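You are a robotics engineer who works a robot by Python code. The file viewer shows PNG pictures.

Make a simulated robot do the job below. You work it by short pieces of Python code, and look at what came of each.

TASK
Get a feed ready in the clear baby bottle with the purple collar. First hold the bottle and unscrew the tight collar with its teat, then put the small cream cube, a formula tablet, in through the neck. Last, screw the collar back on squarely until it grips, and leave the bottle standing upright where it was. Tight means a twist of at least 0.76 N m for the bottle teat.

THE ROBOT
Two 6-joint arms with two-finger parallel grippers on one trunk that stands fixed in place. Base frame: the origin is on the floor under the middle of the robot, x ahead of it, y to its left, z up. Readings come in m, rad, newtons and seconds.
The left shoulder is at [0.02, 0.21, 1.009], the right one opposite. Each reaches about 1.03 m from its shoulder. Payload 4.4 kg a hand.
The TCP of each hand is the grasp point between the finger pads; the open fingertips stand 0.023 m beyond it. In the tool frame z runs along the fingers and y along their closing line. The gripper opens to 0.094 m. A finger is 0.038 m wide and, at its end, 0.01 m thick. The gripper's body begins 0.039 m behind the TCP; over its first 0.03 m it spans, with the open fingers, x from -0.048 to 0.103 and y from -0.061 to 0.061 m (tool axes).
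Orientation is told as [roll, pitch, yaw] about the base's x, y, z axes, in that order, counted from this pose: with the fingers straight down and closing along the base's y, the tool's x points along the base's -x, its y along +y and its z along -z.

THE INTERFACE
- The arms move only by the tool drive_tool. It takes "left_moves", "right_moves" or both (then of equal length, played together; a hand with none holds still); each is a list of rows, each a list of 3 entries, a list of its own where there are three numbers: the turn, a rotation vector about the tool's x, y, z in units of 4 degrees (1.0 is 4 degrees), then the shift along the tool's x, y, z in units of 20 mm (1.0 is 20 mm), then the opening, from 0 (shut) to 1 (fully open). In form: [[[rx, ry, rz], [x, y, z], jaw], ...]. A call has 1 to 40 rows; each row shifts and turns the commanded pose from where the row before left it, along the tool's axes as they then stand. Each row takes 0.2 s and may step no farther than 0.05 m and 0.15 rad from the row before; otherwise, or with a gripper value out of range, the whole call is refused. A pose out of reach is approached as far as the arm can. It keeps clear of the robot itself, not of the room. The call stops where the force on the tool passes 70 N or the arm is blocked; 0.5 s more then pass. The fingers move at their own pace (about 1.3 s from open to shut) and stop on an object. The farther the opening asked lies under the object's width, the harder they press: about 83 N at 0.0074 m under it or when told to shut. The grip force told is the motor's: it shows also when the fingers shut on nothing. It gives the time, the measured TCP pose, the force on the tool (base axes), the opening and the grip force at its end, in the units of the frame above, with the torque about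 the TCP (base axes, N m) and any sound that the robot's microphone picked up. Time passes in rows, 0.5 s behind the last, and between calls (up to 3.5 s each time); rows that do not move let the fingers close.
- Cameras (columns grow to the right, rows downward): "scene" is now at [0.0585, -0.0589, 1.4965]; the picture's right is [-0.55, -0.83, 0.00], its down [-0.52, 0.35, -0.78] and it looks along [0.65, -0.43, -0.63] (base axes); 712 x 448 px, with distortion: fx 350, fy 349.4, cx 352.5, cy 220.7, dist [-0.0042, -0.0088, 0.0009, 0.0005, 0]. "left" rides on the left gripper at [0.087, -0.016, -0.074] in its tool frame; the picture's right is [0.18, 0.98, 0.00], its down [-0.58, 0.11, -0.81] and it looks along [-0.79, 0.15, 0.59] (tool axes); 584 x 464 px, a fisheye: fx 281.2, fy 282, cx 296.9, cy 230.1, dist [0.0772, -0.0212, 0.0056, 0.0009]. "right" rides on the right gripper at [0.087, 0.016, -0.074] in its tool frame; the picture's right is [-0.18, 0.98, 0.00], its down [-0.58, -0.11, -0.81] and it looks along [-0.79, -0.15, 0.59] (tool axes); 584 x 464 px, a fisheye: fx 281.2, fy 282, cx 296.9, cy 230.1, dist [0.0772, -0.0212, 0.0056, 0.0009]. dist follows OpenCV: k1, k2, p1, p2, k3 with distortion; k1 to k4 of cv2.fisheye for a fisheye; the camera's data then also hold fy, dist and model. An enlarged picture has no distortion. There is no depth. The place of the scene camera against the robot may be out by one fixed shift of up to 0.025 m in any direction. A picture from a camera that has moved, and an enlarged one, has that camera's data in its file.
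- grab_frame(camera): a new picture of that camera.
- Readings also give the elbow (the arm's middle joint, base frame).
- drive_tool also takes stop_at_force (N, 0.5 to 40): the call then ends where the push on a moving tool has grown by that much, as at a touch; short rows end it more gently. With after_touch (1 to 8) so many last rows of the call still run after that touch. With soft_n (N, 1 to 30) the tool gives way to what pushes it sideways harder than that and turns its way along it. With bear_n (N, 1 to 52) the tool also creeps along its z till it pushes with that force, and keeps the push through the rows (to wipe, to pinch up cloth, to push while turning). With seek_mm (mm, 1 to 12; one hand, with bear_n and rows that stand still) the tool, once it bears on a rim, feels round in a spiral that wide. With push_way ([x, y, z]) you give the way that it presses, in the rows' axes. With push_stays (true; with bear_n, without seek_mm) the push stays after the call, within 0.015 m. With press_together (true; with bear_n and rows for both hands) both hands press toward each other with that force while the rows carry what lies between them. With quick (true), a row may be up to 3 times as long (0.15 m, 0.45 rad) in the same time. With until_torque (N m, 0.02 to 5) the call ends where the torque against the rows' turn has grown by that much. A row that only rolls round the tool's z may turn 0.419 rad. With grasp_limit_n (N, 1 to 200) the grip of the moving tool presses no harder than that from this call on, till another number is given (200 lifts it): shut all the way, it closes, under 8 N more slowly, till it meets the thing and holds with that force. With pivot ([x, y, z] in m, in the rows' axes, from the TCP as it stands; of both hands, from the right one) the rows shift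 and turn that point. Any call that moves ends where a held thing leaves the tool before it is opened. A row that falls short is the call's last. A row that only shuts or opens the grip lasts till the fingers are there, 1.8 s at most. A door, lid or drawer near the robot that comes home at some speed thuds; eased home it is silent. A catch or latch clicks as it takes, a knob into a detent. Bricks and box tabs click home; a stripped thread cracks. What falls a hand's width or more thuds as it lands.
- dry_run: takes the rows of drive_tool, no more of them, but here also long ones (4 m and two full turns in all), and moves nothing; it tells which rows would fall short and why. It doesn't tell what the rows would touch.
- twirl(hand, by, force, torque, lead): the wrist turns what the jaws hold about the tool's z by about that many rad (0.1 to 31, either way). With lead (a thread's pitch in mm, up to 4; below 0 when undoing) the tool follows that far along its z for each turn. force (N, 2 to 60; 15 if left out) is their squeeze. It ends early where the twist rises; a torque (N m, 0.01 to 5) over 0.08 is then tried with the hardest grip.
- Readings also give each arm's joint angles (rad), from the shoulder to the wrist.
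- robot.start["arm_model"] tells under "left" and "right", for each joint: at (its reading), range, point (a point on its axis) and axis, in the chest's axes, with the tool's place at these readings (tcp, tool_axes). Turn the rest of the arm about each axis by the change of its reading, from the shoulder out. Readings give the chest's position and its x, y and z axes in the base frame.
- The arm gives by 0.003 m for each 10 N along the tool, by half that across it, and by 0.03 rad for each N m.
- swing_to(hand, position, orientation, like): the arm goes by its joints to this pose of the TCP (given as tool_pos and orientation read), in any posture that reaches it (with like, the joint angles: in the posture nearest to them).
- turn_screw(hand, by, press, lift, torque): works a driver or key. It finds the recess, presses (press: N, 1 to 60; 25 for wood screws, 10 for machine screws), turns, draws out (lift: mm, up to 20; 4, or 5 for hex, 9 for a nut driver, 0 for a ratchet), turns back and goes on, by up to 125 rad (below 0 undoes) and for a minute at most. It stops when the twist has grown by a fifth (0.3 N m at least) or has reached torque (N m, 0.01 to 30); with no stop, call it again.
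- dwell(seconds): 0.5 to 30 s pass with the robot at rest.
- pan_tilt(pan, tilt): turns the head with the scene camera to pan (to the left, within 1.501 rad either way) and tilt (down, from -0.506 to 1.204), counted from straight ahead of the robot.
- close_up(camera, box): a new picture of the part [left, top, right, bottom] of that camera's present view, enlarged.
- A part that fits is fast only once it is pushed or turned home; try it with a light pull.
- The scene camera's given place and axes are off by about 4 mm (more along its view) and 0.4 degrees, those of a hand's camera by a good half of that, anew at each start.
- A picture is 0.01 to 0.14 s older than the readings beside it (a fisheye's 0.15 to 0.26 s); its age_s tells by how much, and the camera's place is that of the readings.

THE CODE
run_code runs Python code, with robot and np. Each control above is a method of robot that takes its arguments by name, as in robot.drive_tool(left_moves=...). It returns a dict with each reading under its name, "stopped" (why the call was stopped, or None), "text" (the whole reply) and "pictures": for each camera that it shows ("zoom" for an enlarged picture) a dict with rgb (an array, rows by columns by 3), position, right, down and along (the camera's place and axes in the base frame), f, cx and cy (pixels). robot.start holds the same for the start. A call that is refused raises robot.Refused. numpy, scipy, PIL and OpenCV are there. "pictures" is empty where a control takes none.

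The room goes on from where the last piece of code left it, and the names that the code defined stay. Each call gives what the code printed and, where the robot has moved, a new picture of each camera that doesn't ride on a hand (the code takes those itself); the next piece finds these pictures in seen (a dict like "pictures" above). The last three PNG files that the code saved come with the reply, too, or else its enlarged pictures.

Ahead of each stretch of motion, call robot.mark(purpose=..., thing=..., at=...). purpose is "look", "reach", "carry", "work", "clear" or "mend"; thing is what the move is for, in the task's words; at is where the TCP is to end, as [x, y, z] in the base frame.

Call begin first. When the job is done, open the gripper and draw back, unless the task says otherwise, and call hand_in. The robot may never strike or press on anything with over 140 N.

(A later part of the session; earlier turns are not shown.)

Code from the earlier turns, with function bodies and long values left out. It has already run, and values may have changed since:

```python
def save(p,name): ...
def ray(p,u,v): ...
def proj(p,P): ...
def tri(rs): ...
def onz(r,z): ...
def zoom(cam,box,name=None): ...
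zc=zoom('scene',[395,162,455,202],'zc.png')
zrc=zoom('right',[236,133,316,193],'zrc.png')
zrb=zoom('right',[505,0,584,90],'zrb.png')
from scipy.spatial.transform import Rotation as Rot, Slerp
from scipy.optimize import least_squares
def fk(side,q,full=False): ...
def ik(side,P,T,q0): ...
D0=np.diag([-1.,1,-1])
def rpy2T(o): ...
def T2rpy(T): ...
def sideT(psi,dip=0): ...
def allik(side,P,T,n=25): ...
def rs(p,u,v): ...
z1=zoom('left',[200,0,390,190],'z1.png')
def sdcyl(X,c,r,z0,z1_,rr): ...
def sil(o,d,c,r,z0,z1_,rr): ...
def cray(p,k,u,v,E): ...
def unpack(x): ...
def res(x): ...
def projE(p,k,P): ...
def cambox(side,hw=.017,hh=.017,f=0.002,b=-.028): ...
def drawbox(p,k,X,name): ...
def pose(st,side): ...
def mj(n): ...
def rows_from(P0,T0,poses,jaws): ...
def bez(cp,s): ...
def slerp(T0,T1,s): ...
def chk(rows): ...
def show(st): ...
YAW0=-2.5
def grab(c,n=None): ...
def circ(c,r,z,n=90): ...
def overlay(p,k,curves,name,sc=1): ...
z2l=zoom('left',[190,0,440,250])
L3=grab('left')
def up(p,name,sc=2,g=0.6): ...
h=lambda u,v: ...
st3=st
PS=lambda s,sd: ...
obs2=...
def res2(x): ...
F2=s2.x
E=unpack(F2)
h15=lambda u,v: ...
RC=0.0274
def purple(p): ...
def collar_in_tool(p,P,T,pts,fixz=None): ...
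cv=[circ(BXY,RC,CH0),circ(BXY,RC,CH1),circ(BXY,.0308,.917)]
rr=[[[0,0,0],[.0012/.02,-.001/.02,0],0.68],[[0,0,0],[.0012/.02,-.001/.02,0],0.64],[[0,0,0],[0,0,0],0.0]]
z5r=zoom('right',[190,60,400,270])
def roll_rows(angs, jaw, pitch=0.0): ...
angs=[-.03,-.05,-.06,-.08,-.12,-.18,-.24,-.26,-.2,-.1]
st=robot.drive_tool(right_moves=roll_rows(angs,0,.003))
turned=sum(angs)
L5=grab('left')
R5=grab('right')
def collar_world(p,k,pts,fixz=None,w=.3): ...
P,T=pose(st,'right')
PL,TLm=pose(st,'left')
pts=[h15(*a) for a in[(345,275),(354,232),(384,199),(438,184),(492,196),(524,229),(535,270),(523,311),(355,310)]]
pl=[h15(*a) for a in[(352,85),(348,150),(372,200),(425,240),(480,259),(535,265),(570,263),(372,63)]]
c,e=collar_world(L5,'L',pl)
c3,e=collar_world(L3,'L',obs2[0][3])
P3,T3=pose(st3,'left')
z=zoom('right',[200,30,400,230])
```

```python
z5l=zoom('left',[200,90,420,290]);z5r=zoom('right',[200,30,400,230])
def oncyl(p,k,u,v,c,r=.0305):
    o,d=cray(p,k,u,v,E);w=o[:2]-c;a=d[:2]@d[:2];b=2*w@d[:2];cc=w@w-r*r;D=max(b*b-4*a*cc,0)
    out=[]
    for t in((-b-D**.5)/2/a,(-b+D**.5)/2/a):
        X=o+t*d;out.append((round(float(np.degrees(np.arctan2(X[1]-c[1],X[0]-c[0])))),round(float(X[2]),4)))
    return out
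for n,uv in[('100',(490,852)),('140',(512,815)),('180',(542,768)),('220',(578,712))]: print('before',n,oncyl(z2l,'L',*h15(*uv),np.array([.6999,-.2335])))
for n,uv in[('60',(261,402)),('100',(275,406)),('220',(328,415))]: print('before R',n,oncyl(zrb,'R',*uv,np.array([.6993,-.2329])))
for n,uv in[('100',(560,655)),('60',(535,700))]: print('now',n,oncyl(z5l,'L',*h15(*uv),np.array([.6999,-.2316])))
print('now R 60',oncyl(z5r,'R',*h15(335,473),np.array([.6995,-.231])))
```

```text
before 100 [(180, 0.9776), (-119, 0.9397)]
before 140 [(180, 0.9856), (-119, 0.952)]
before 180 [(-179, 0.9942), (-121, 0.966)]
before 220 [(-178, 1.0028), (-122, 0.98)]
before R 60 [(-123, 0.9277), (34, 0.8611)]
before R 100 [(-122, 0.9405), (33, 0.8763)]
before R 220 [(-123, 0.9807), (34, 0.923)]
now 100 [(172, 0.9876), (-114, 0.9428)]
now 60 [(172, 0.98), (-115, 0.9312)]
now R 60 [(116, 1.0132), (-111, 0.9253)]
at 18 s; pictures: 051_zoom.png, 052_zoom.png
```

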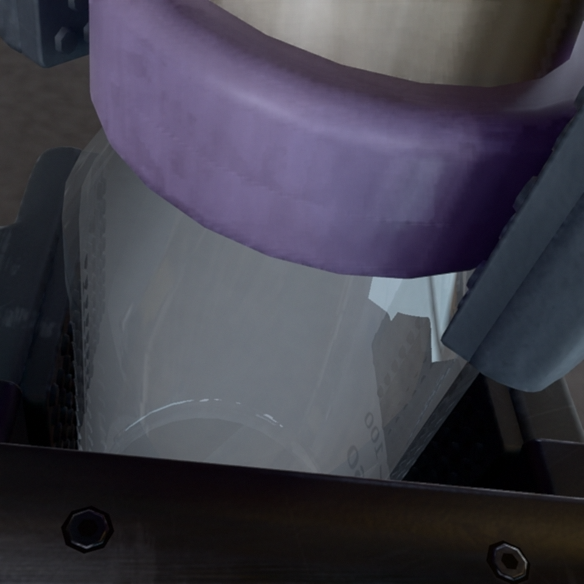

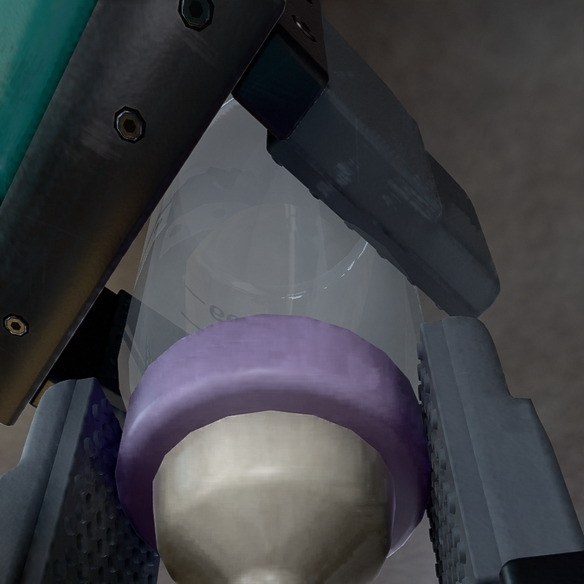

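```python
angs=[-.08,-.14,-.18,-.2,-.22,-.26,-.3]+[-.35]*7+[-.28,-.18,-.08];print(sum(angs))
rr=roll_rows(angs,0,.0035)
lr=[[[0,0,0],[0,0,(.0055/4/.02 if i<4 else 0)],0] for i in range(len(angs))]
print(robot.dry_run(left_moves=lr,right_moves=rr)['text'])
st=robot.drive_tool(left_moves=lr,right_moves=rr);show(st);turned+=sum(angs)
L6=grab('left');up(L6,'l.png',1.5,.7);R6=grab('right');up(R6,'r.png',1.5,.7);z6s=zoom('scene',[200,150,320,260],'c.png')
```

```text
-4.37
every row is in reach
t 21.8 stopped: None
left tool_pos=[0.7017, -0.2335, 0.9653] orientation=[1.804, 1.566, -1.859] force=[0.1, 4.5, 2.4] ft_torque=[-0.09, 0.08, -0.04] finger_gap=0.0576 grasp_force=45.8 joint angles=[-0.654, 1.124, 0.0, 1.604, 0.188, -0.993, 2.765]
right tool_pos=[0.7013, -0.2312, 1.0344] orientation=[0.0, 0.003, -3.09] force=[-1.2, -3.3, 0.2] ft_torque=[-0.06, 0.01, -0.03] finger_gap=0.0534 grasp_force=49.5 joint angles=[-0.168, 0.688, 0.0, 1.436, -0.391, 1.108, -2.831]
["left joints allow a turn about the tool's z of: [5.76, -0.175]", "right joints allow a turn about the tool's z of: [5.76, -0.175]"]
at 22 s; pictures: scene, l.png, r.png, c.png
```

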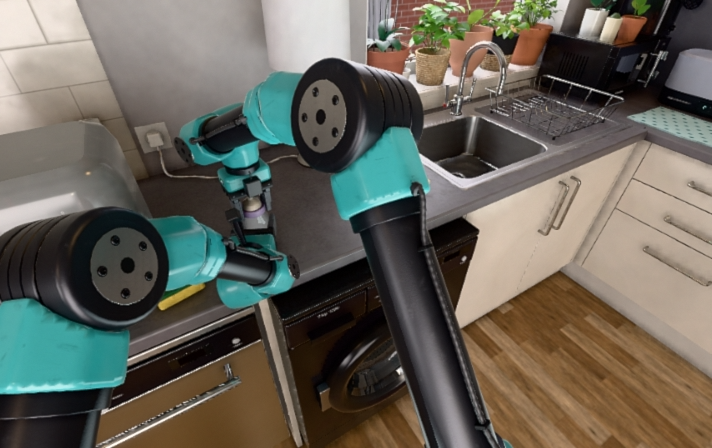

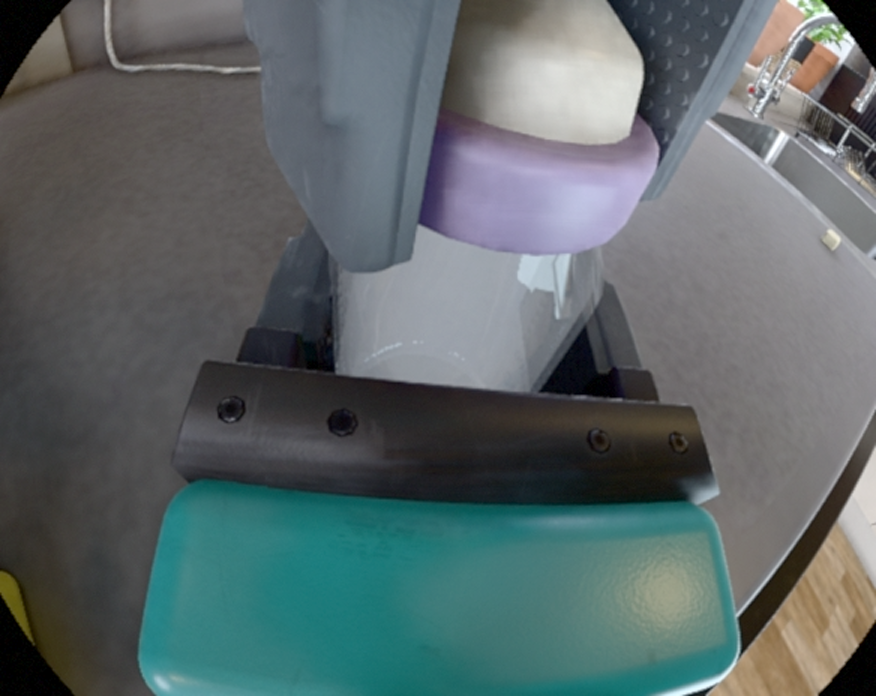

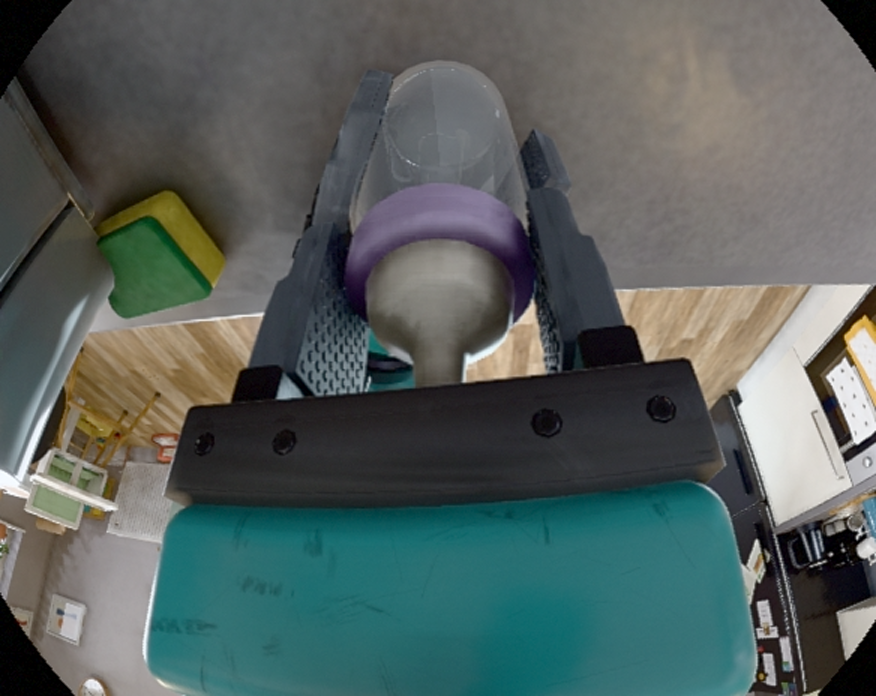

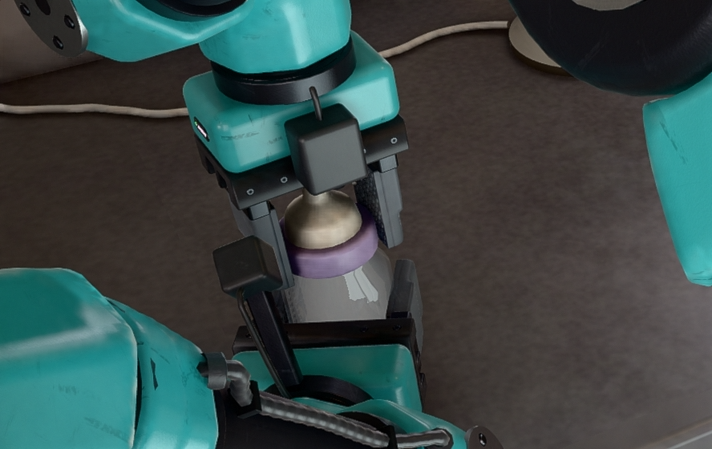

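```python
Z=[[0,0,0],[0,0,0],0]
st=robot.drive_tool(right_moves=[[[0,0,0],[0,0,-.002/.02],0]]*2+[Z]*2);show(st)
L7=grab('left');up(L7,'l.png',1.5,.7)
```

```text
t 22.6 stopped: None
left tool_pos=[0.7016, -0.2338, 0.9652] orientation=[2.109, 1.565, -1.554] force=[0.1, 2.7, 2.6] ft_torque=[-0.06, 0.07, -0.03] finger_gap=0.0576 grasp_force=46.0 joint angles=[-0.654, 1.124, 0.0, 1.604, 0.187, -0.993, 2.763]
right tool_pos=[0.7013, -0.232, 1.0393] orientation=[-0.002, 0.005, -3.09] force=[-0.3, -3.0, -1.2] ft_torque=[-0.01, 0.01, 0.01] finger_gap=0.0534 grasp_force=49.6 joint angles=[-0.169, 0.684, 0.0, 1.431, -0.387, 1.115, -2.834]
["right joints allow a turn about the tool's z of: [5.76, -0.175]"]
at 23 s; pictures: scene, l.png
```

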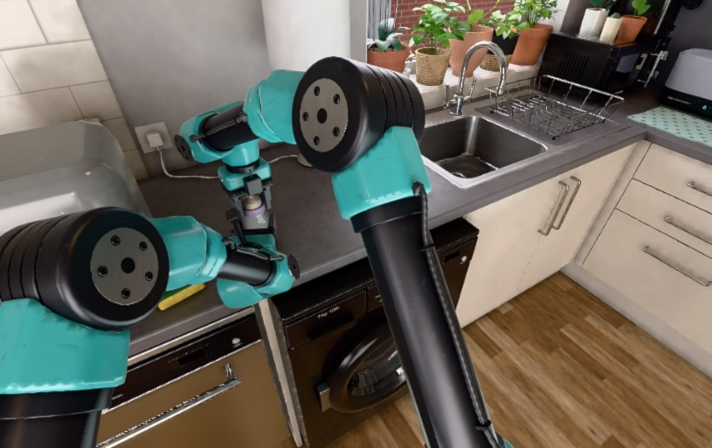

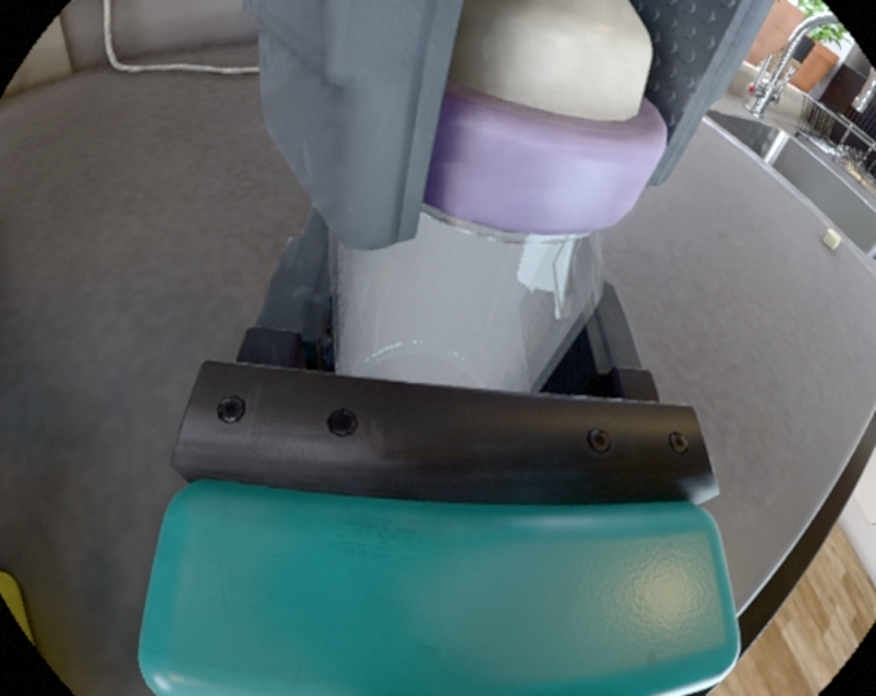

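```python
from scipy.interpolate import BSpline
def curve(cp,n,prof=None):
    cp=np.array(cp,float);k=min(3,len(cp)-1);t=np.r_[[0]*k,np.linspace(0,1,len(cp)-k+1),[1]*k]
    X=BSpline(t,cp,k)(np.linspace(0,1,600));L=np.r_[0,np.cumsum(np.linalg.norm(np.diff(X,axis=0),axis=1))];L/=L[-1]
    s=mj(n) if prof is None else prof
    return np.stack([np.interp(s,L,X[:,i]) for i in range(3)],1),s
def ss(s,a,b): x=np.clip((s-a)/(b-a),0,1);return x*x*(3-2*x)
def mj5(n): s=np.arange(1,n+1)/n;return .5*(s**3*(10-15*s+6*s*s))+.5*s*s*(3-2*s)
yawc=YAW0-turned;print(yawc)
PR,_=pose(st,'right');Tc=rpy2T([0,0,yawc]);YS=2.6;TS=rpy2T([0,0,YS]);SD=np.array([.69,-.39,.9355])
X,s=curve([PR,PR+[0,0,.03],PR+[0,0,.05],[.695,-.31,1.09],SD+[0,0,.13],SD+[0,0,.05],SD],20,mj5(20))
rr=rows_from(PR,Tc,[(x,slerp(Tc,TS,ss(a,.05,.8))) for x,a in zip(X,s)],[0]*20)
print(X,chk(rr));d=robot.dry_run(right_moves=rr);print(d['text'])
assert 'every row' in d['text']
robot.mark(purpose='carry',thing='purple collar with its teat',at=SD.tolist())
st=robot.drive_tool(right_moves=rr);show(st);Tc=TS
L8=grab('left');up(L8,'l.png',2,.7);R8=grab('right');up(R8,'r.png',1.5,.7);z8s=zoom('scene',[210,140,370,270],'c.png')
```

```text
3.1900000000000004
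[[ 0.7013 -0.232   1.0406]
 [ 0.7013 -0.232   1.045 ]
 [ 0.7013 -0.2321  1.0529]
 [ 0.7013 -0.2326  1.0645]
 [ 0.7009 -0.237   1.0788]
 [ 0.6996 -0.2533  1.0867]
 [ 0.6979 -0.2745  1.0885]
 [ 0.6961 -0.2981  1.0873]
 [ 0.6943 -0.323   1.0835]
 [ 0.6927 -0.3478  1.0755]
 [ 0.6913 -0.3688  1.0605]
 [ 0.6905 -0.3814  1.0388]
 [ 0.6902 -0.3868  1.0157]
 [ 0.6901 -0.3889  0.9944]
 [ 0.69   -0.3897  0.9759]
 [ 0.69   -0.3899  0.9607]
 [ 0.69   -0.39    0.9491]
 [ 0.69   -0.39    0.9412]
 [ 0.69   -0.39    0.9368]
 [ 0.69   -0.39    0.9355]] (np.float64(0.0978653587672362), np.float64(0.026041113832529782))
every row is in reach
t 25.8 stopped: stopped in row 9 (right hand): the held thing left the tool; the commanded pose is now the measured one
left tool_pos=[0.7028, -0.2348, 0.9663] orientation=[1.891, 1.57, -1.775] force=[0.5, 0.3, 1.3] ft_torque=[0.02, 0.01, 0.0] finger_gap=0.0576 grasp_force=45.8 joint angles=[-0.656, 1.124, 0.0, 1.602, 0.188, -0.991, 2.759]
right tool_pos=[0.6952, -0.3062, 1.0855] orientation=[0.004, 0.001, 2.96] force=[0.4, -0.1, 0.8] ft_torque=[0.03, -0.02, 0.01] finger_gap=0.0003 grasp_force=3.7 joint angles=[-0.093, 0.623, 0.0, 1.354, -0.375, 1.222, -2.728]
["right joints allow a turn about the tool's z of: [5.585, -0.175]", 'heard: thud', 'stopped in row 9 (right hand): the held thing left the tool; the commanded pose is now the measured one']
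at 26 s; pictures: scene, l.png, r.png, c.png
```

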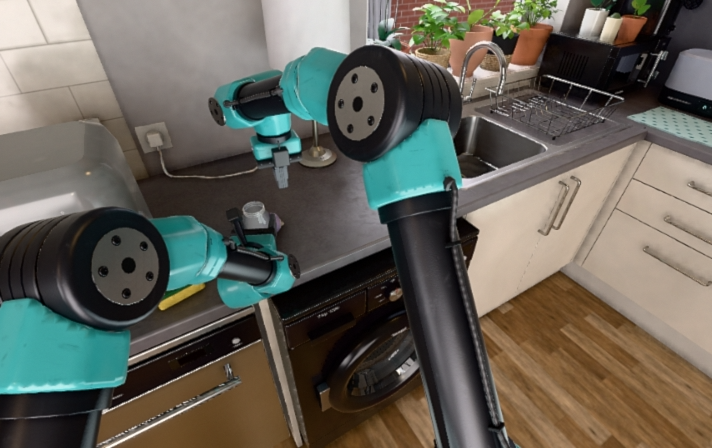

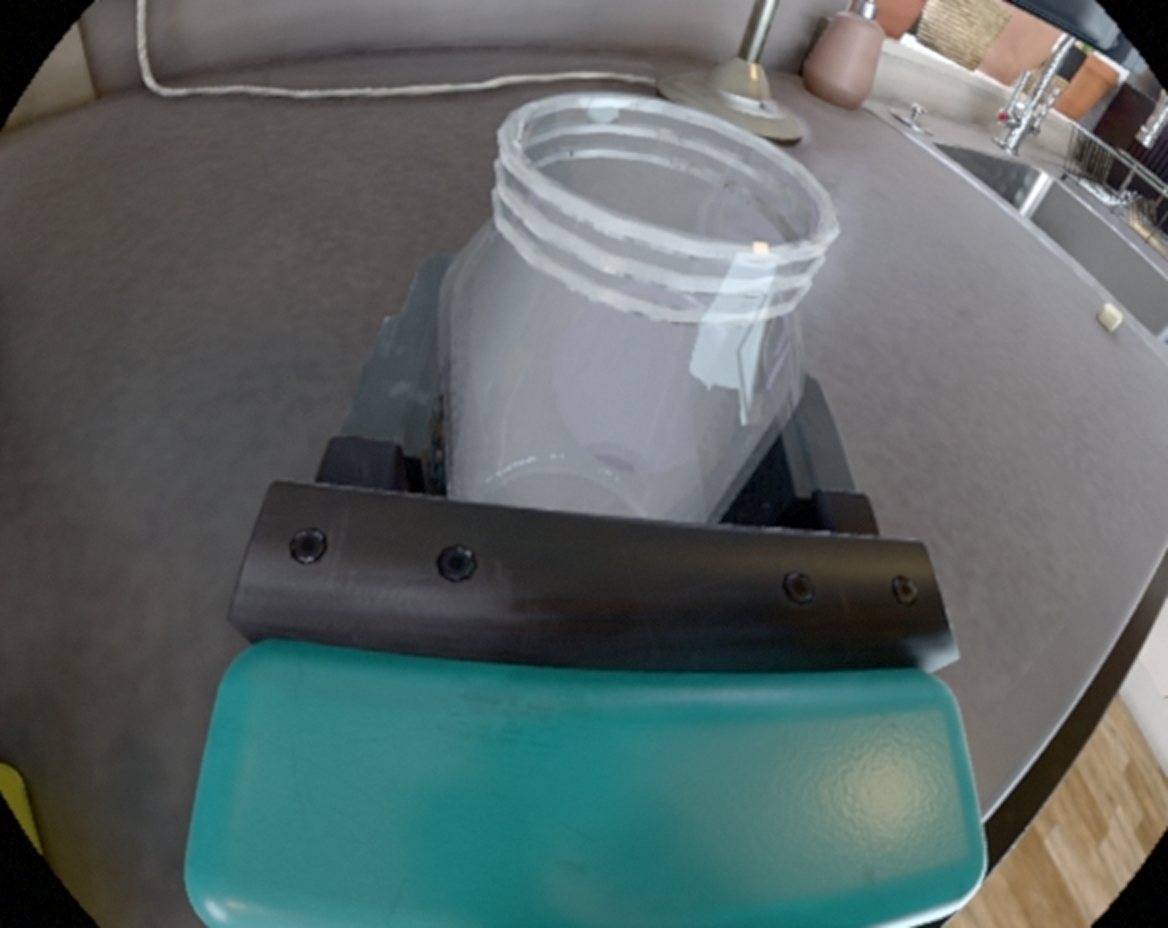

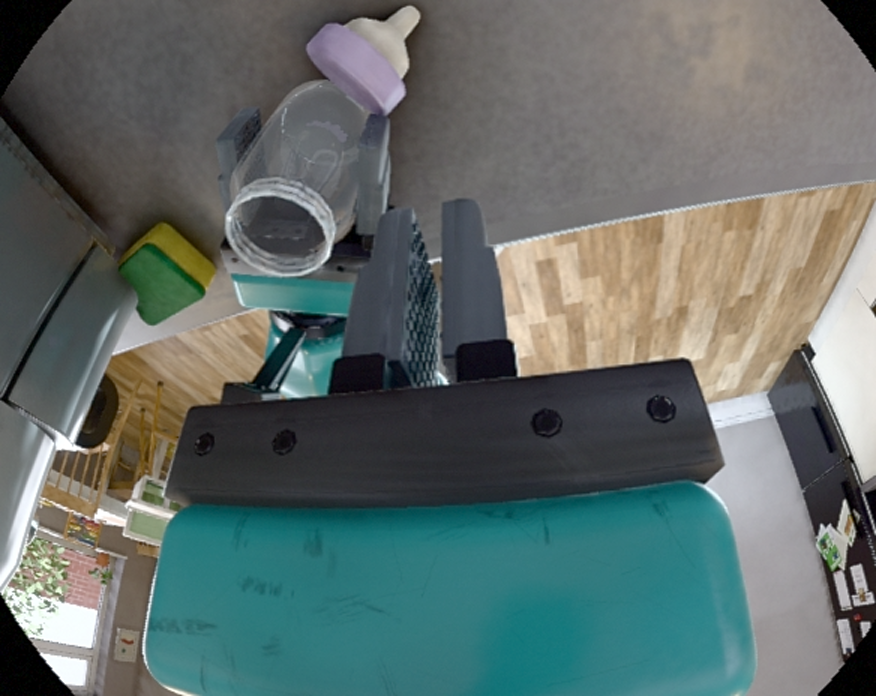

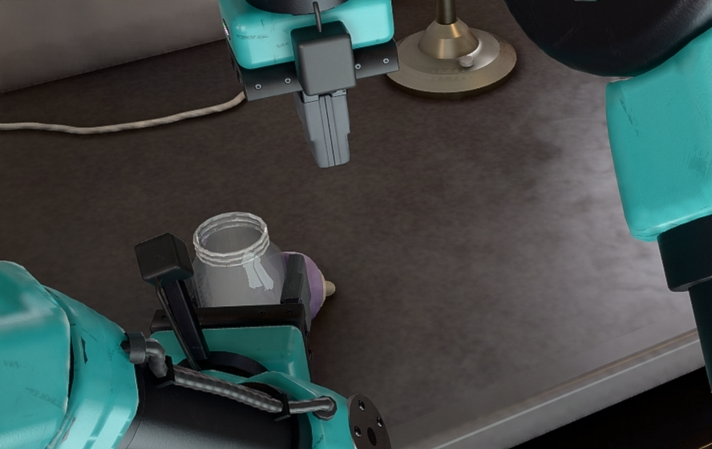

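```python
st=robot.dwell(seconds=1.0);show(st)
R9=grab('right');up(R9,'r.png',1.5,.7)
z9r=zoom('right',[180,0,310,110]);up(z9r,'a.png',1.5,.8);z9s=zoom('scene',[235,190,305,245]);up(z9s,'b.png',1.5,.8)
```

```text
t 26.8 stopped: None
left tool_pos=[0.7028, -0.2347, 0.9663] orientation=[1.926, 1.57, -1.739] force=[-0.1, -0.4, 0.4] ft_torque=[0.01, -0.02, -0.01] finger_gap=0.0576 grasp_force=46.0 joint angles=[-0.656, 1.124, 0.0, 1.602, 0.188, -0.991, 2.761]
right tool_pos=[0.6953, -0.3063, 1.0855] orientation=[0.004, 0.001, 2.96] force=[-0.4, 1.0, -0.6] ft_torque=[-0.06, 0.0, 0.0] finger_gap=0.0003 grasp_force=4.0 joint angles=[-0.093, 0.623, 0.0, 1.354, -0.377, 1.222, -2.728]
at 27 s; pictures: scene, r.png, a.png, b.png
```

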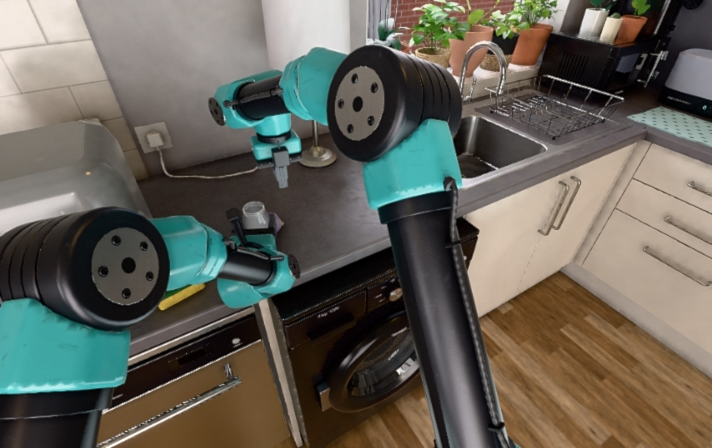

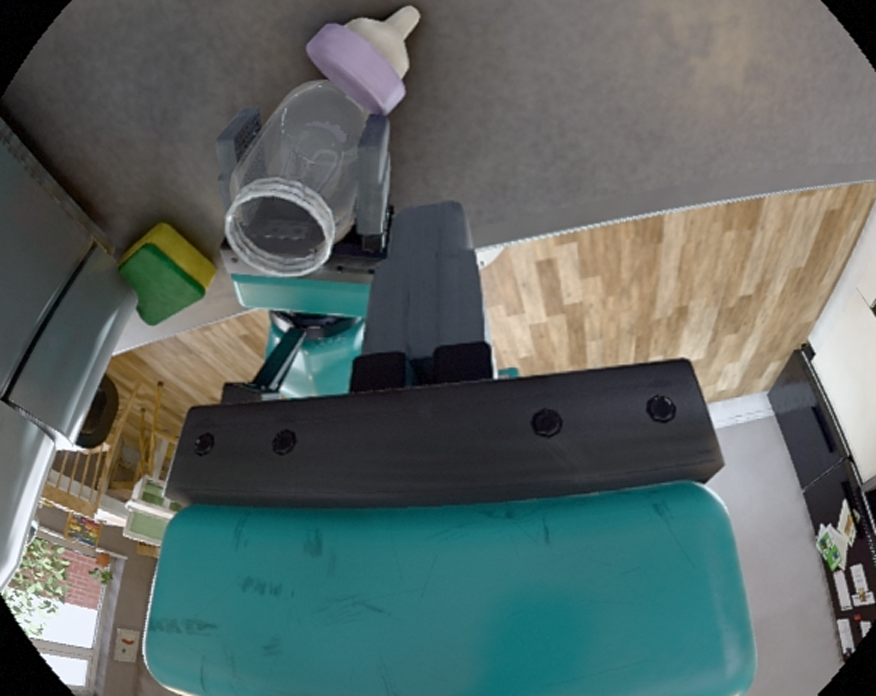

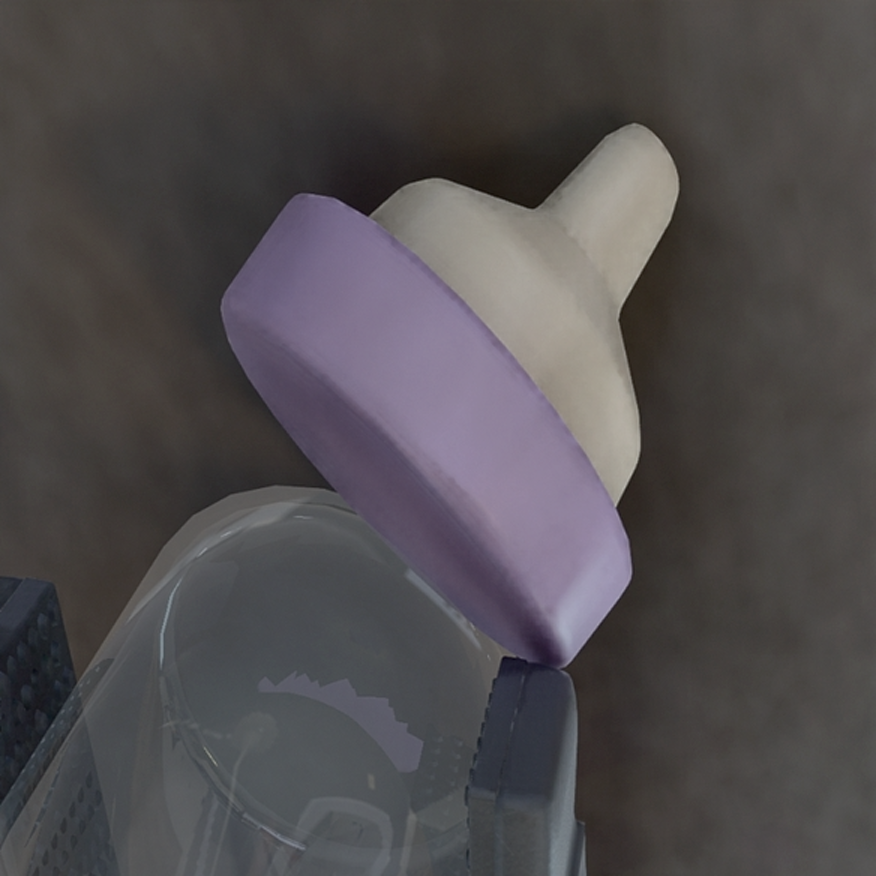

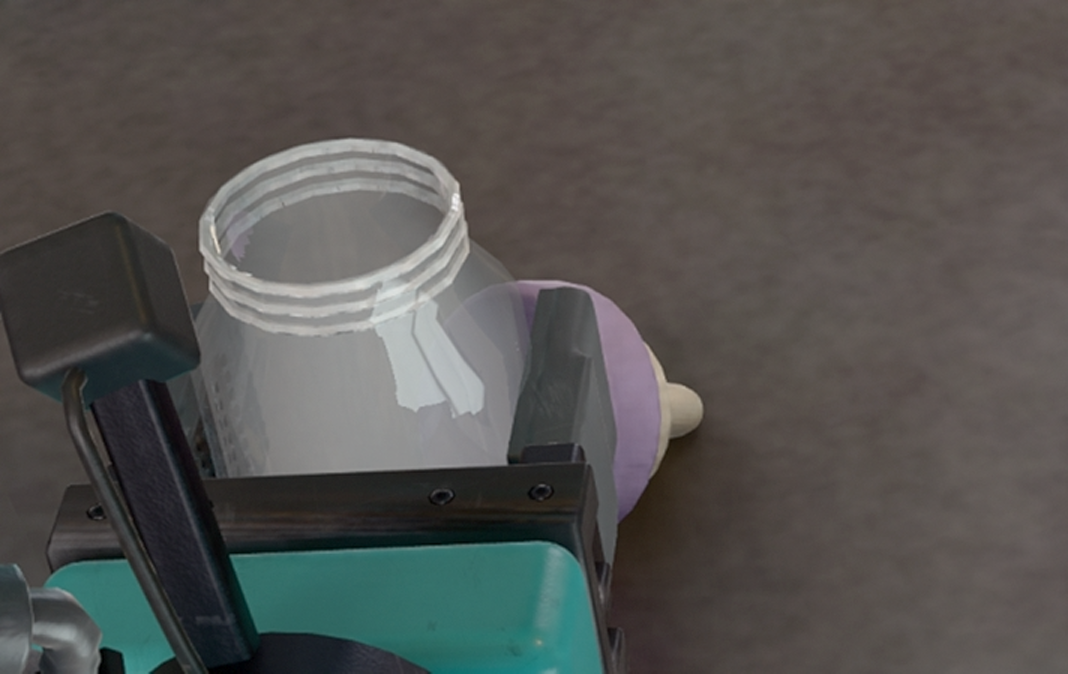

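```python
def polysd(r,hh,prof):
    Pp=np.stack([r,hh],1);A=prof[:-1];Bb=prof[1:];e=Bb-A
    w=Pp[:,None]-A[None];t=np.clip((w*e).sum(2)/(e*e).sum(1),0,1);dist=np.linalg.norm(w-t[...,None]*e,axis=2).min(1)
    inside=(hh>prof[0,1])&(hh<prof[-1,1])&(r<np.interp(hh,prof[1:-1,1],prof[1:-1,0]))
    return np.where(inside,-dist,dist)
def capsil(o,d,c,a,prof):
    t0=(c-o)@d;X=o+np.outer(t0+np.linspace(-.06,.06,301),d)-c;hh=X@a;r=np.linalg.norm(X-np.outer(hh,a),axis=1)
    return polysd(r,hh,prof).min()
def mkprof(x): return np.array([[0,-.008],[RC-.0012,-.008],[RC,-.0065],[RC,.0062],[RC-.0018,.008],[x[0],.00801],[x[1],x[2]],[x[3],x[4]],[x[5],x[6]-.002],[x[5]-.002,x[6]],[0,x[6]]])
tp=[(246,175),(253,145),(263,126),(285,111),(307,97),(318,55),(329,20),(350,12),(368,28),(365,70),(362,112),(378,138),(392,162),(393,190)]
c0=np.array([F2[0],F2[1],(F2[5]+F2[6])/2]);ez=np.array([0,0,1.])
rays=[cray(z1,'L',u,v,E) for u,v in tp]
sp=least_squares(lambda x:[capsil(o,d,c0,ez,mkprof(x)) for o,d in rays],[.0215,.02,.019,.0075,.0275,.005,.0453],x_scale=.001);print(sp.x,np.abs(sp.fun).max());PROF=mkprof(sp.x)
def axv(az,el): return np.array([np.cos(az)*np.cos(el),np.sin(az)*np.cos(el),np.sin(el)])
def fitcap(rays,c,a):
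    u=np.cross(a,[1,.3,.2]);u/=np.linalg.norm(u);v=np.cross(a,u)
    def A(x): w=a+x[3]*u+x[4]*v;return w/np.linalg.norm(w)
    s=least_squares(lambda x:[capsil(o,d,x[:3],A(x),PROF) for o,d in rays],np.r_[c,0,0],x_scale=[.001]*3+[.03]*2,loss='soft_l1',f_scale=.0006)
    return s.x[:3],A(s.x),np.sqrt(np.mean(s.fun**2))
pr=[(221,305),(255,250),(303,194),(345,201),(400,188),(438,178),(490,195),(536,208),(590,153),(635,124),(679,180),(655,250),(620,318),(640,430),(628,485),(632,572),(600,625),(562,668),(480,630),(400,560),(320,472),(250,380)]
ps=[(540,280),(590,288),(630,325),(703,410),(680,384),(685,435),(655,475),(625,518),(480,292)]
rays=[cray(z9r,'R',*h15(*a),E) for a in pr]+[cray(z9s,'S',*h15(*a),E) for a in ps]
CC,CA,e=fitcap(rays,np.array([.74,-.27,.937]),axv(-.9,-.5));print('cap',CC,CA,np.degrees([np.arctan2(CA[1],CA[0]),np.arcsin(CA[2])]),e)
def capcurves(c,a,idx=(2,3,5,6,7,8)):
    u=np.cross(a,[1,.3,.2]);u/=np.linalg.norm(u);v=np.cross(a,u);t=np.linspace(0,2*np.pi,70)
    return [c+PROF[i,1]*a+PROF[i,0]*(np.outer(np.cos(t),u)+np.outer(np.sin(t),v)) for i in idx]
print('lowest',[X[:,2].min() for X in capcurves(CC,CA,(2,3,4,6,8,9))])
# neck rim
def rimres(x,rays):
    return [np.linalg.norm(np.cross(circ(x[:2],x[3],x[2],720)-o,d),axis=1).min() for o,d in rays]
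nl=[h(*a) for a in[(507,140),(530,178),(590,212),(660,238),(740,252),(800,250),(830,228),(805,180),(730,130),(640,103),(570,101),(522,115)]]
ns=[h15(*a) for a in[(206,235),(235,275),(310,291),(380,277),(440,240),(458,200),(425,161),(355,145),(280,160),(228,192)]]
rays=[cray(L8,'L',*a,E) for a in nl]+[cray(z9s,'S',*a,E) for a in ns]
def rimfit(rays):
    f=lambda x:[(np.linalg.norm(onz(r,x[2])[:2]-x[:2])-x[3]) for r in rays]
    s=least_squares(f,[.70,-.234,1.023,.022],x_scale=.001);return s.x,np.sqrt(np.mean(s.fun**2))
NK,e=rimfit(rays);print('neck',NK,e)
overlay(z9r,'R',capcurves(CC,CA),'a.png',1.5)
z9n=zoom('right',[135,100,245,200]);overlay(z9n,'R',[circ(NK[:2],NK[3],NK[2])],'b.png',1.5)
overlay(L8,'L',[circ(NK[:2],NK[3],NK[2])]+capcurves(CC,CA,(2,)),'c.png',2)
```

```text
[0.0204 0.0195 0.0187 0.0072 0.0287 0.0051 0.0454] 0.002096660265889207
cap [ 0.7281 -0.2734  0.938 ] [ 0.2763 -0.8053 -0.5245] [-71.0611 -31.6344] 0.0003011056672591986
lowest [np.float64(0.9180698324149575), np.float64(0.9114087217616106), np.float64(0.9119956098085622), np.float64(0.9115762091761199), np.float64(0.9109072528922155), np.float64(0.9115593507221617)]
neck [ 0.6986 -0.2334  1.0229  0.0223] 0.0004020893717558483
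at 27 s; pictures: a.png, b.png, c.png
```

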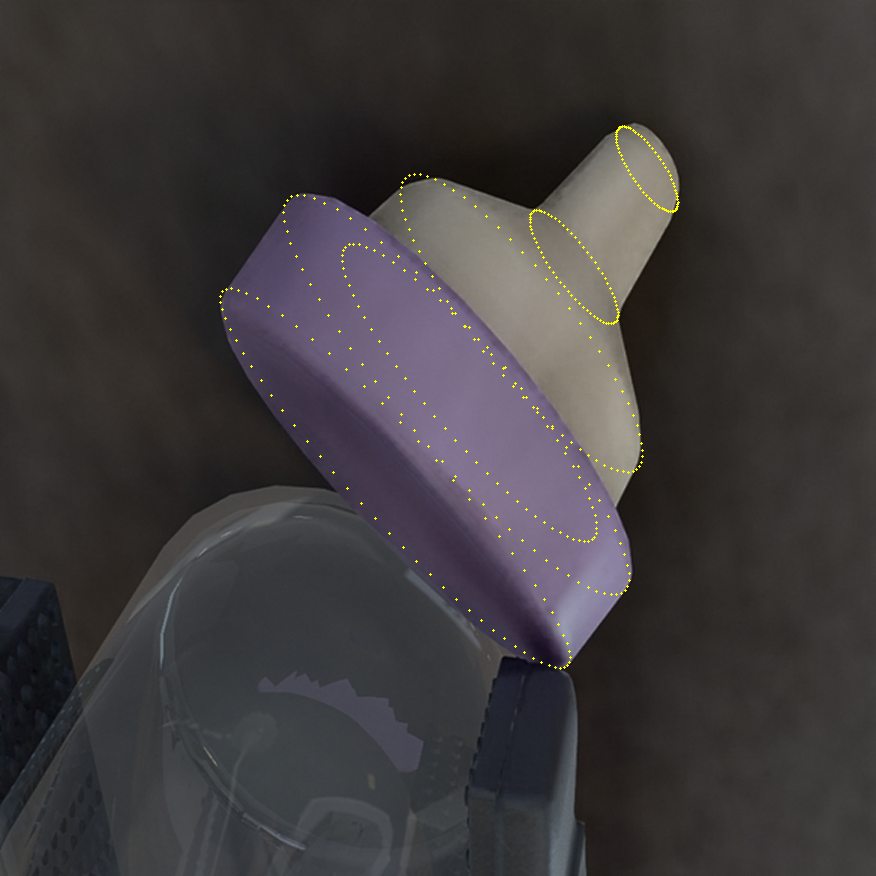

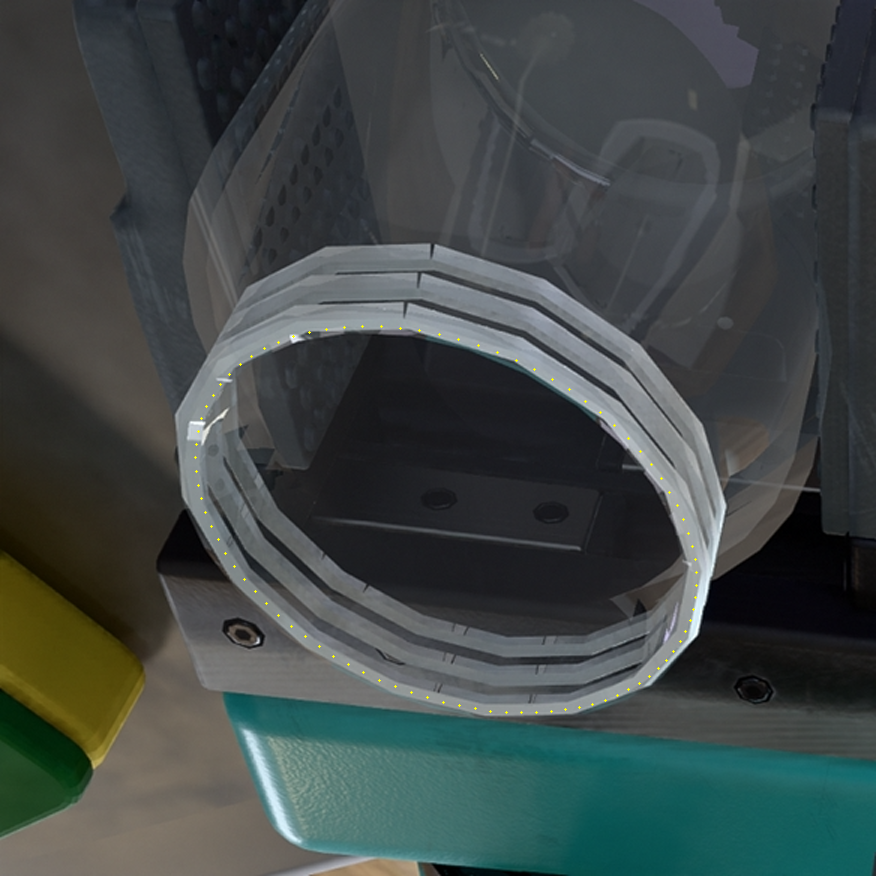

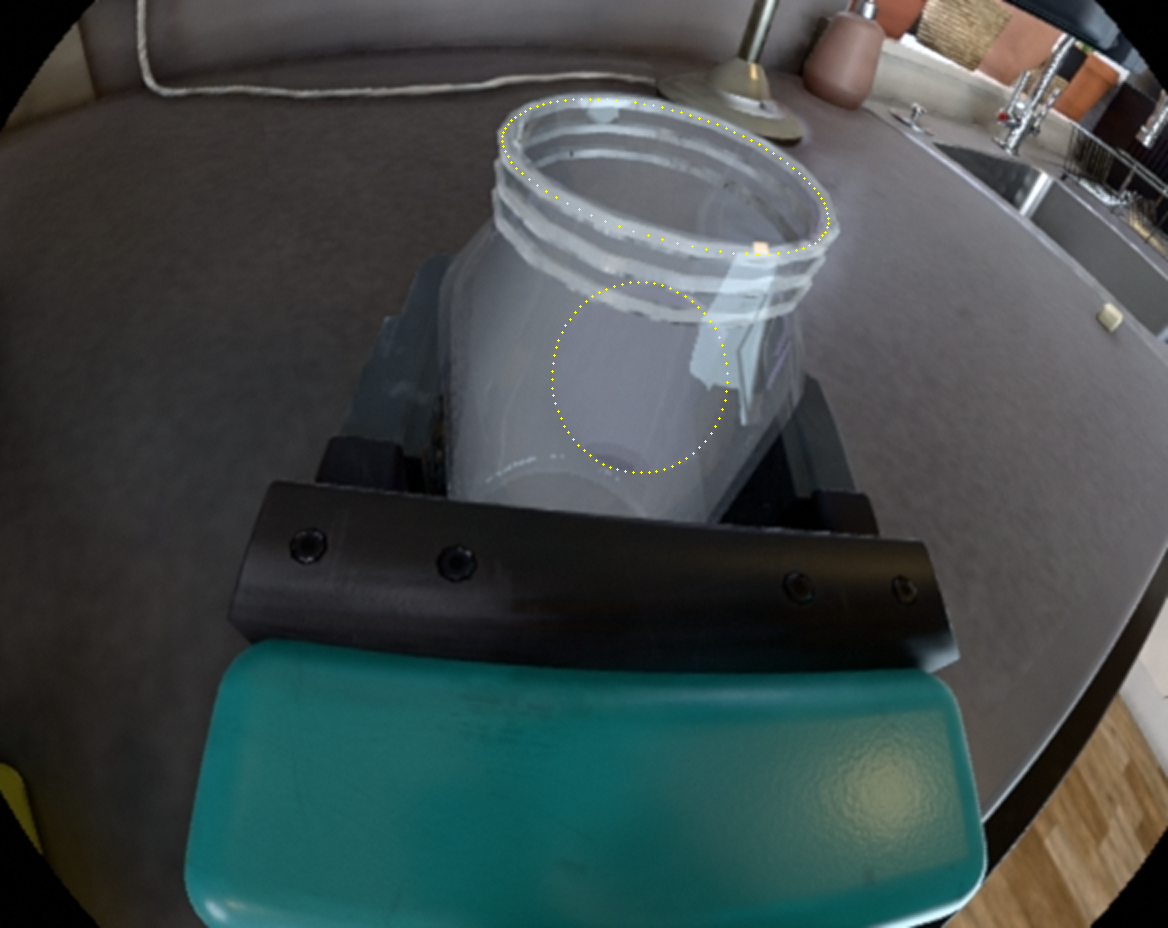

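```python
def boxsil(o,d,c,yaw,hs,rr=.0012):
    t0=(c-o)@d;X=(o+np.outer(t0+np.linspace(-.02,.02,401),d)-c)@Rot.from_euler('z',yaw).as_matrix()
    q=np.abs(X)-(hs-rr);return (np.linalg.norm(np.maximum(q,0),axis=1)+np.minimum(q.max(1),0)-rr).min()
cr=[cray(zrc,'R',*a,E) for a in[(302,252),(275,268),(257,285),(255,315),(275,336),(302,352),(328,337),(348,318),(349,287),(328,267)]]
cs=[cray(zc,'S',*a,E) for a in[(365,177),(340,189),(320,200),(317,235),(340,254),(362,265),(385,255),(406,242),(410,205),(388,189)]]
def f(x): return [boxsil(o,d,np.r_[x[:2],.911+x[4]],x[2],np.r_[x[3],x[3],x[4]]) for o,d in cr]+[boxsil(o,d,np.r_[x[5:7],.911+x[4]],x[2],np.r_[x[3],x[3],x[4]]) for o,d in cs]
sc=least_squares(f,[.679,-.754,0,.008,.008,.679,-.754],x_scale=[.001,.001,.1,.001,.001,.001,.001]);print(sc.x,np.abs(sc.fun).max())
CU=np.r_[sc.x[:2],.911+sc.x[4]];CY=sc.x[2]
qn=np.array(st['right_joint angles'])
for yaw in (np.pi/2+CY,):
  for lean in (0,8,12,16,20):
    T=Rot.from_euler('z',yaw).as_matrix()@Rot.from_euler('y',np.radians(lean)).as_matrix()@D0
    for back,upz in((0.016,0),(0.016,.05),(.08,0)):
        q,e=ik('right',CU-back*T[:,2]+[0,0,upz],T,qn);print(lean,back,upz,T[:,2],q,round(e,4))
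```

```text
[ 0.6792 -0.7542 -0.0021  0.0089  0.0072  0.6789 -0.7545] 0.0004909595200510309
0 0.016 0 [ 0.  0. -1.] [ 0.5409  1.147   0.      0.2542 -0.3045  1.5223 -2.1327] 0.0101
0 0.016 0.05 [ 0.  0. -1.] [ 0.5215  1.0912  0.      0.2552 -0.3117  1.5623 -2.131 ] 0.0156
0 0.08 0 [ 0.  0. -1.] [ 0.5159  1.0758  0.      0.2556 -0.3141  1.5722 -2.1305] 0.0176
8 0.016 0 [-0.0003 -0.1392 -0.9903] [ 0.5205  1.0603  0.      0.4874 -0.4311  1.3559 -2.0469] 0.0
8 0.016 0.05 [-0.0003 -0.1392 -0.9903] [ 0.501   1.0982  0.      0.2756 -0.4273  1.5154 -2.1019] 0.0021
8 0.08 0 [-0.0003 -0.1392 -0.9903] [ 0.4869  1.068   0.      0.3137 -0.4294  1.5208 -2.0861] 0.0
12 0.016 0 [-0.0004 -0.2079 -0.9781] [ 0.5109  0.9977  0.      0.6528 -0.512   1.239  -1.9719] 0.0
12 0.016 0.05 [-0.0004 -0.2079 -0.9781] [ 0.4913  0.9933  0.      0.5335 -0.4997  1.3567 -2.0161] 0.0
12 0.08 0 [-0.0004 -0.2079 -0.9781] [ 0.4724  0.9401  0.      0.6274 -0.5085  1.3302 -1.9791] 0.0
16 0.016 0 [-0.0006 -0.2756 -0.9613] [ 0.5027  0.9575  0.      0.7708 -0.6002  1.1524 -1.8945] 0.0
16 0.016 0.05 [-0.0006 -0.2756 -0.9613] [ 0.4824  0.9374  0.      0.6847 -0.5817  1.2518 -1.9399] 0.0
16 0.08 0 [-0.0006 -0.2756 -0.9613] [ 0.4593  0.8863  0.      0.7789 -0.5948  1.2287 -1.8943] 0.0
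20 0.016 0 [-0.0007 -0.342  -0.9397] [ 0.496   0.9275  0.      0.8684 -0.696   1.0829 -1.8106] 0.0
20 0.016 0.05 [-0.0007 -0.342  -0.9397] [ 0.4749  0.8999  0.      0.7973 -0.6704  1.1726 -1.8617] 0.0
20 0.08 0 [-0.0007 -0.342  -0.9397] [ 0.4478  0.8488  0.      0.8976 -0.6887  1.1512 -1.8053] 0.0
at 27 s; pictures: none, as the robot has not moved
```

```python
def leanT(yaw,lean): return Rot.from_euler('z',yaw).as_matrix()@Rot.from_euler('y',lean).as_matrix()@D0
TCU=leanT(np.pi/2,np.radians(11))
GC=CU-0.021*TCU[:,2]+0.003*TCU[:,0];print(GC,[ (GC+TCU@[a,0,.023])[2] for a in(-.019,.019)])
HC=GC-0.04*TCU[:,2]
PR,Tc=pose(st,'right');n=18
X,s=curve([PR,[.685,-.50,1.08],HC-.07*TCU[:,2],HC],n)
rr=rows_from(PR,Tc,[(x,slerp(Tc,TCU,a)) for x,a in zip(X,s)],[0.5]*n)
print(chk(rr));d=robot.dry_run(right_moves=rr);print(d['text']);assert 'every row' in d['text']
robot.mark(purpose='reach',thing='formula tablet',at=GC.tolist())
st=robot.drive_tool(right_moves=rr);show(st);Tc=TCU;Pc=HC.copy();print(HC)
R10=grab('right');up(R10,'r.png',1.5,.8)
u,v=projE(R10,'R',CU)[0];z10=zoom('right',[int(u-45),int(v-45),int(u+45),int(v+45)])
def cubeX(c): return np.array([c+[i*.0089,j*.0089,k*.0072] for i in(-1,1) for j in(-1,1) for k in(-1,1)])
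drawbox(z10,'R',cubeX(CU),'a.png')
```

```text
[ 0.6792 -0.7531  0.9394] [np.float64(0.9132146347311721), np.float64(0.9204653765554808)]
(np.float64(0.11616392843151928), np.float64(0.03872759287994785))
every row is in reach
t 30.8 stopped: None
left tool_pos=[0.7028, -0.2347, 0.9663] orientation=[1.927, 1.571, -1.735] force=[-0.4, 0.3, 0.9] ft_torque=[0.02, 0.04, -0.01] finger_gap=0.0576 grasp_force=45.8 joint angles=[-0.656, 1.124, 0.0, 1.602, 0.188, -0.991, 2.761]
right tool_pos=[0.6795, -0.7451, 0.977] orientation=[-0.001, 0.195, 1.573] force=[-0.3, 0.4, 1.5] ft_torque=[-0.01, -0.02, 0.02] finger_gap=0.0474 grasp_force=0.0 joint angles=[0.49, 0.983, 0.0, 0.572, -0.487, 1.339, -2.009]
["right joints allow a turn about the tool's z of: [4.887, -0.873]"]
[ 0.6792 -0.7455  0.9787]
at 31 s; pictures: scene, r.png, a.png
```

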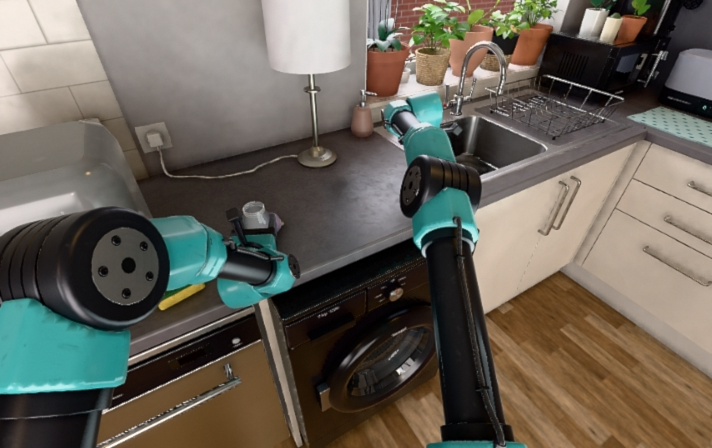

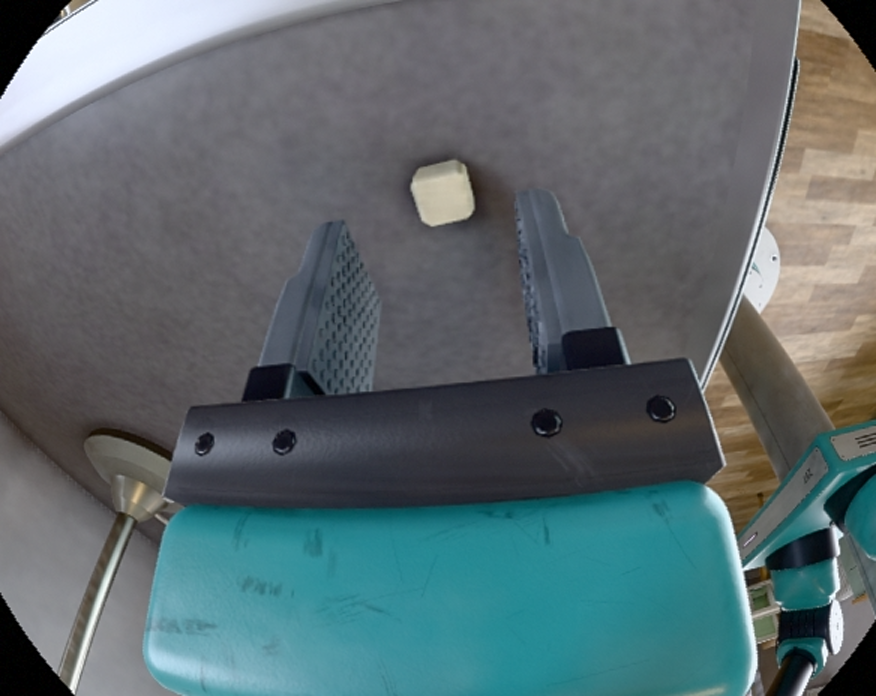

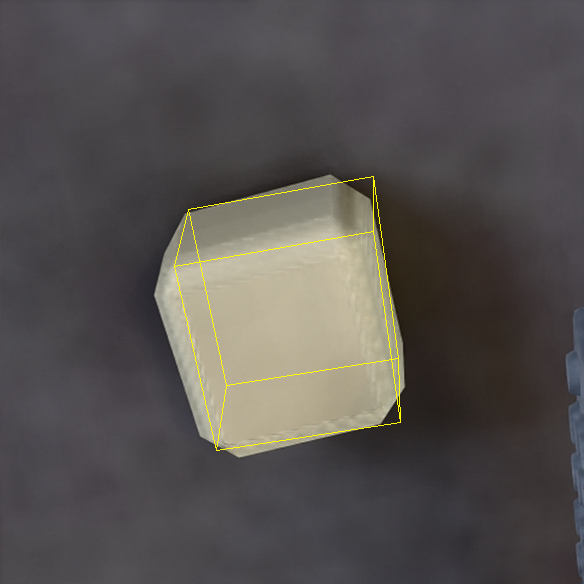

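```python
n=5;tgt=Pc+0.0388*TCU[:,2]+[0.0005,0,0]
rr=rows_from(Pc,Tc,[(Pc+(tgt-Pc)*a,Tc) for a in mj(n)],[0.46,0.42,0.38,0.36,0.34])+[Z]
st=robot.drive_tool(right_moves=rr,grasp_limit_n=12);show(st);Pc=tgt
R11=grab('right');up(R11,'r.png',1.5,.8)
```

```text
t 33.2 stopped: None
left tool_pos=[0.7028, -0.2347, 0.9663] orientation=[1.934, 1.569, -1.73] force=[-0.2, 0.0, 0.3] ft_torque=[0.03, 0.06, -0.04] finger_gap=0.0576 grasp_force=45.8 joint angles=[-0.656, 1.124, 0.0, 1.602, 0.188, -0.991, 2.761]
right tool_pos=[0.6805, -0.7534, 0.9387] orientation=[-0.001, 0.195, 1.573] force=[0.9, 0.7, -0.2] ft_torque=[0.0, 0.05, -0.01] finger_gap=0.0196 grasp_force=8.6 joint angles=[0.513, 1.021, 0.0, 0.578, -0.485, 1.29, -2.009]
["right joints allow a turn about the tool's z of: [4.887, -0.873]"]
at 33 s; pictures: scene, r.png
```

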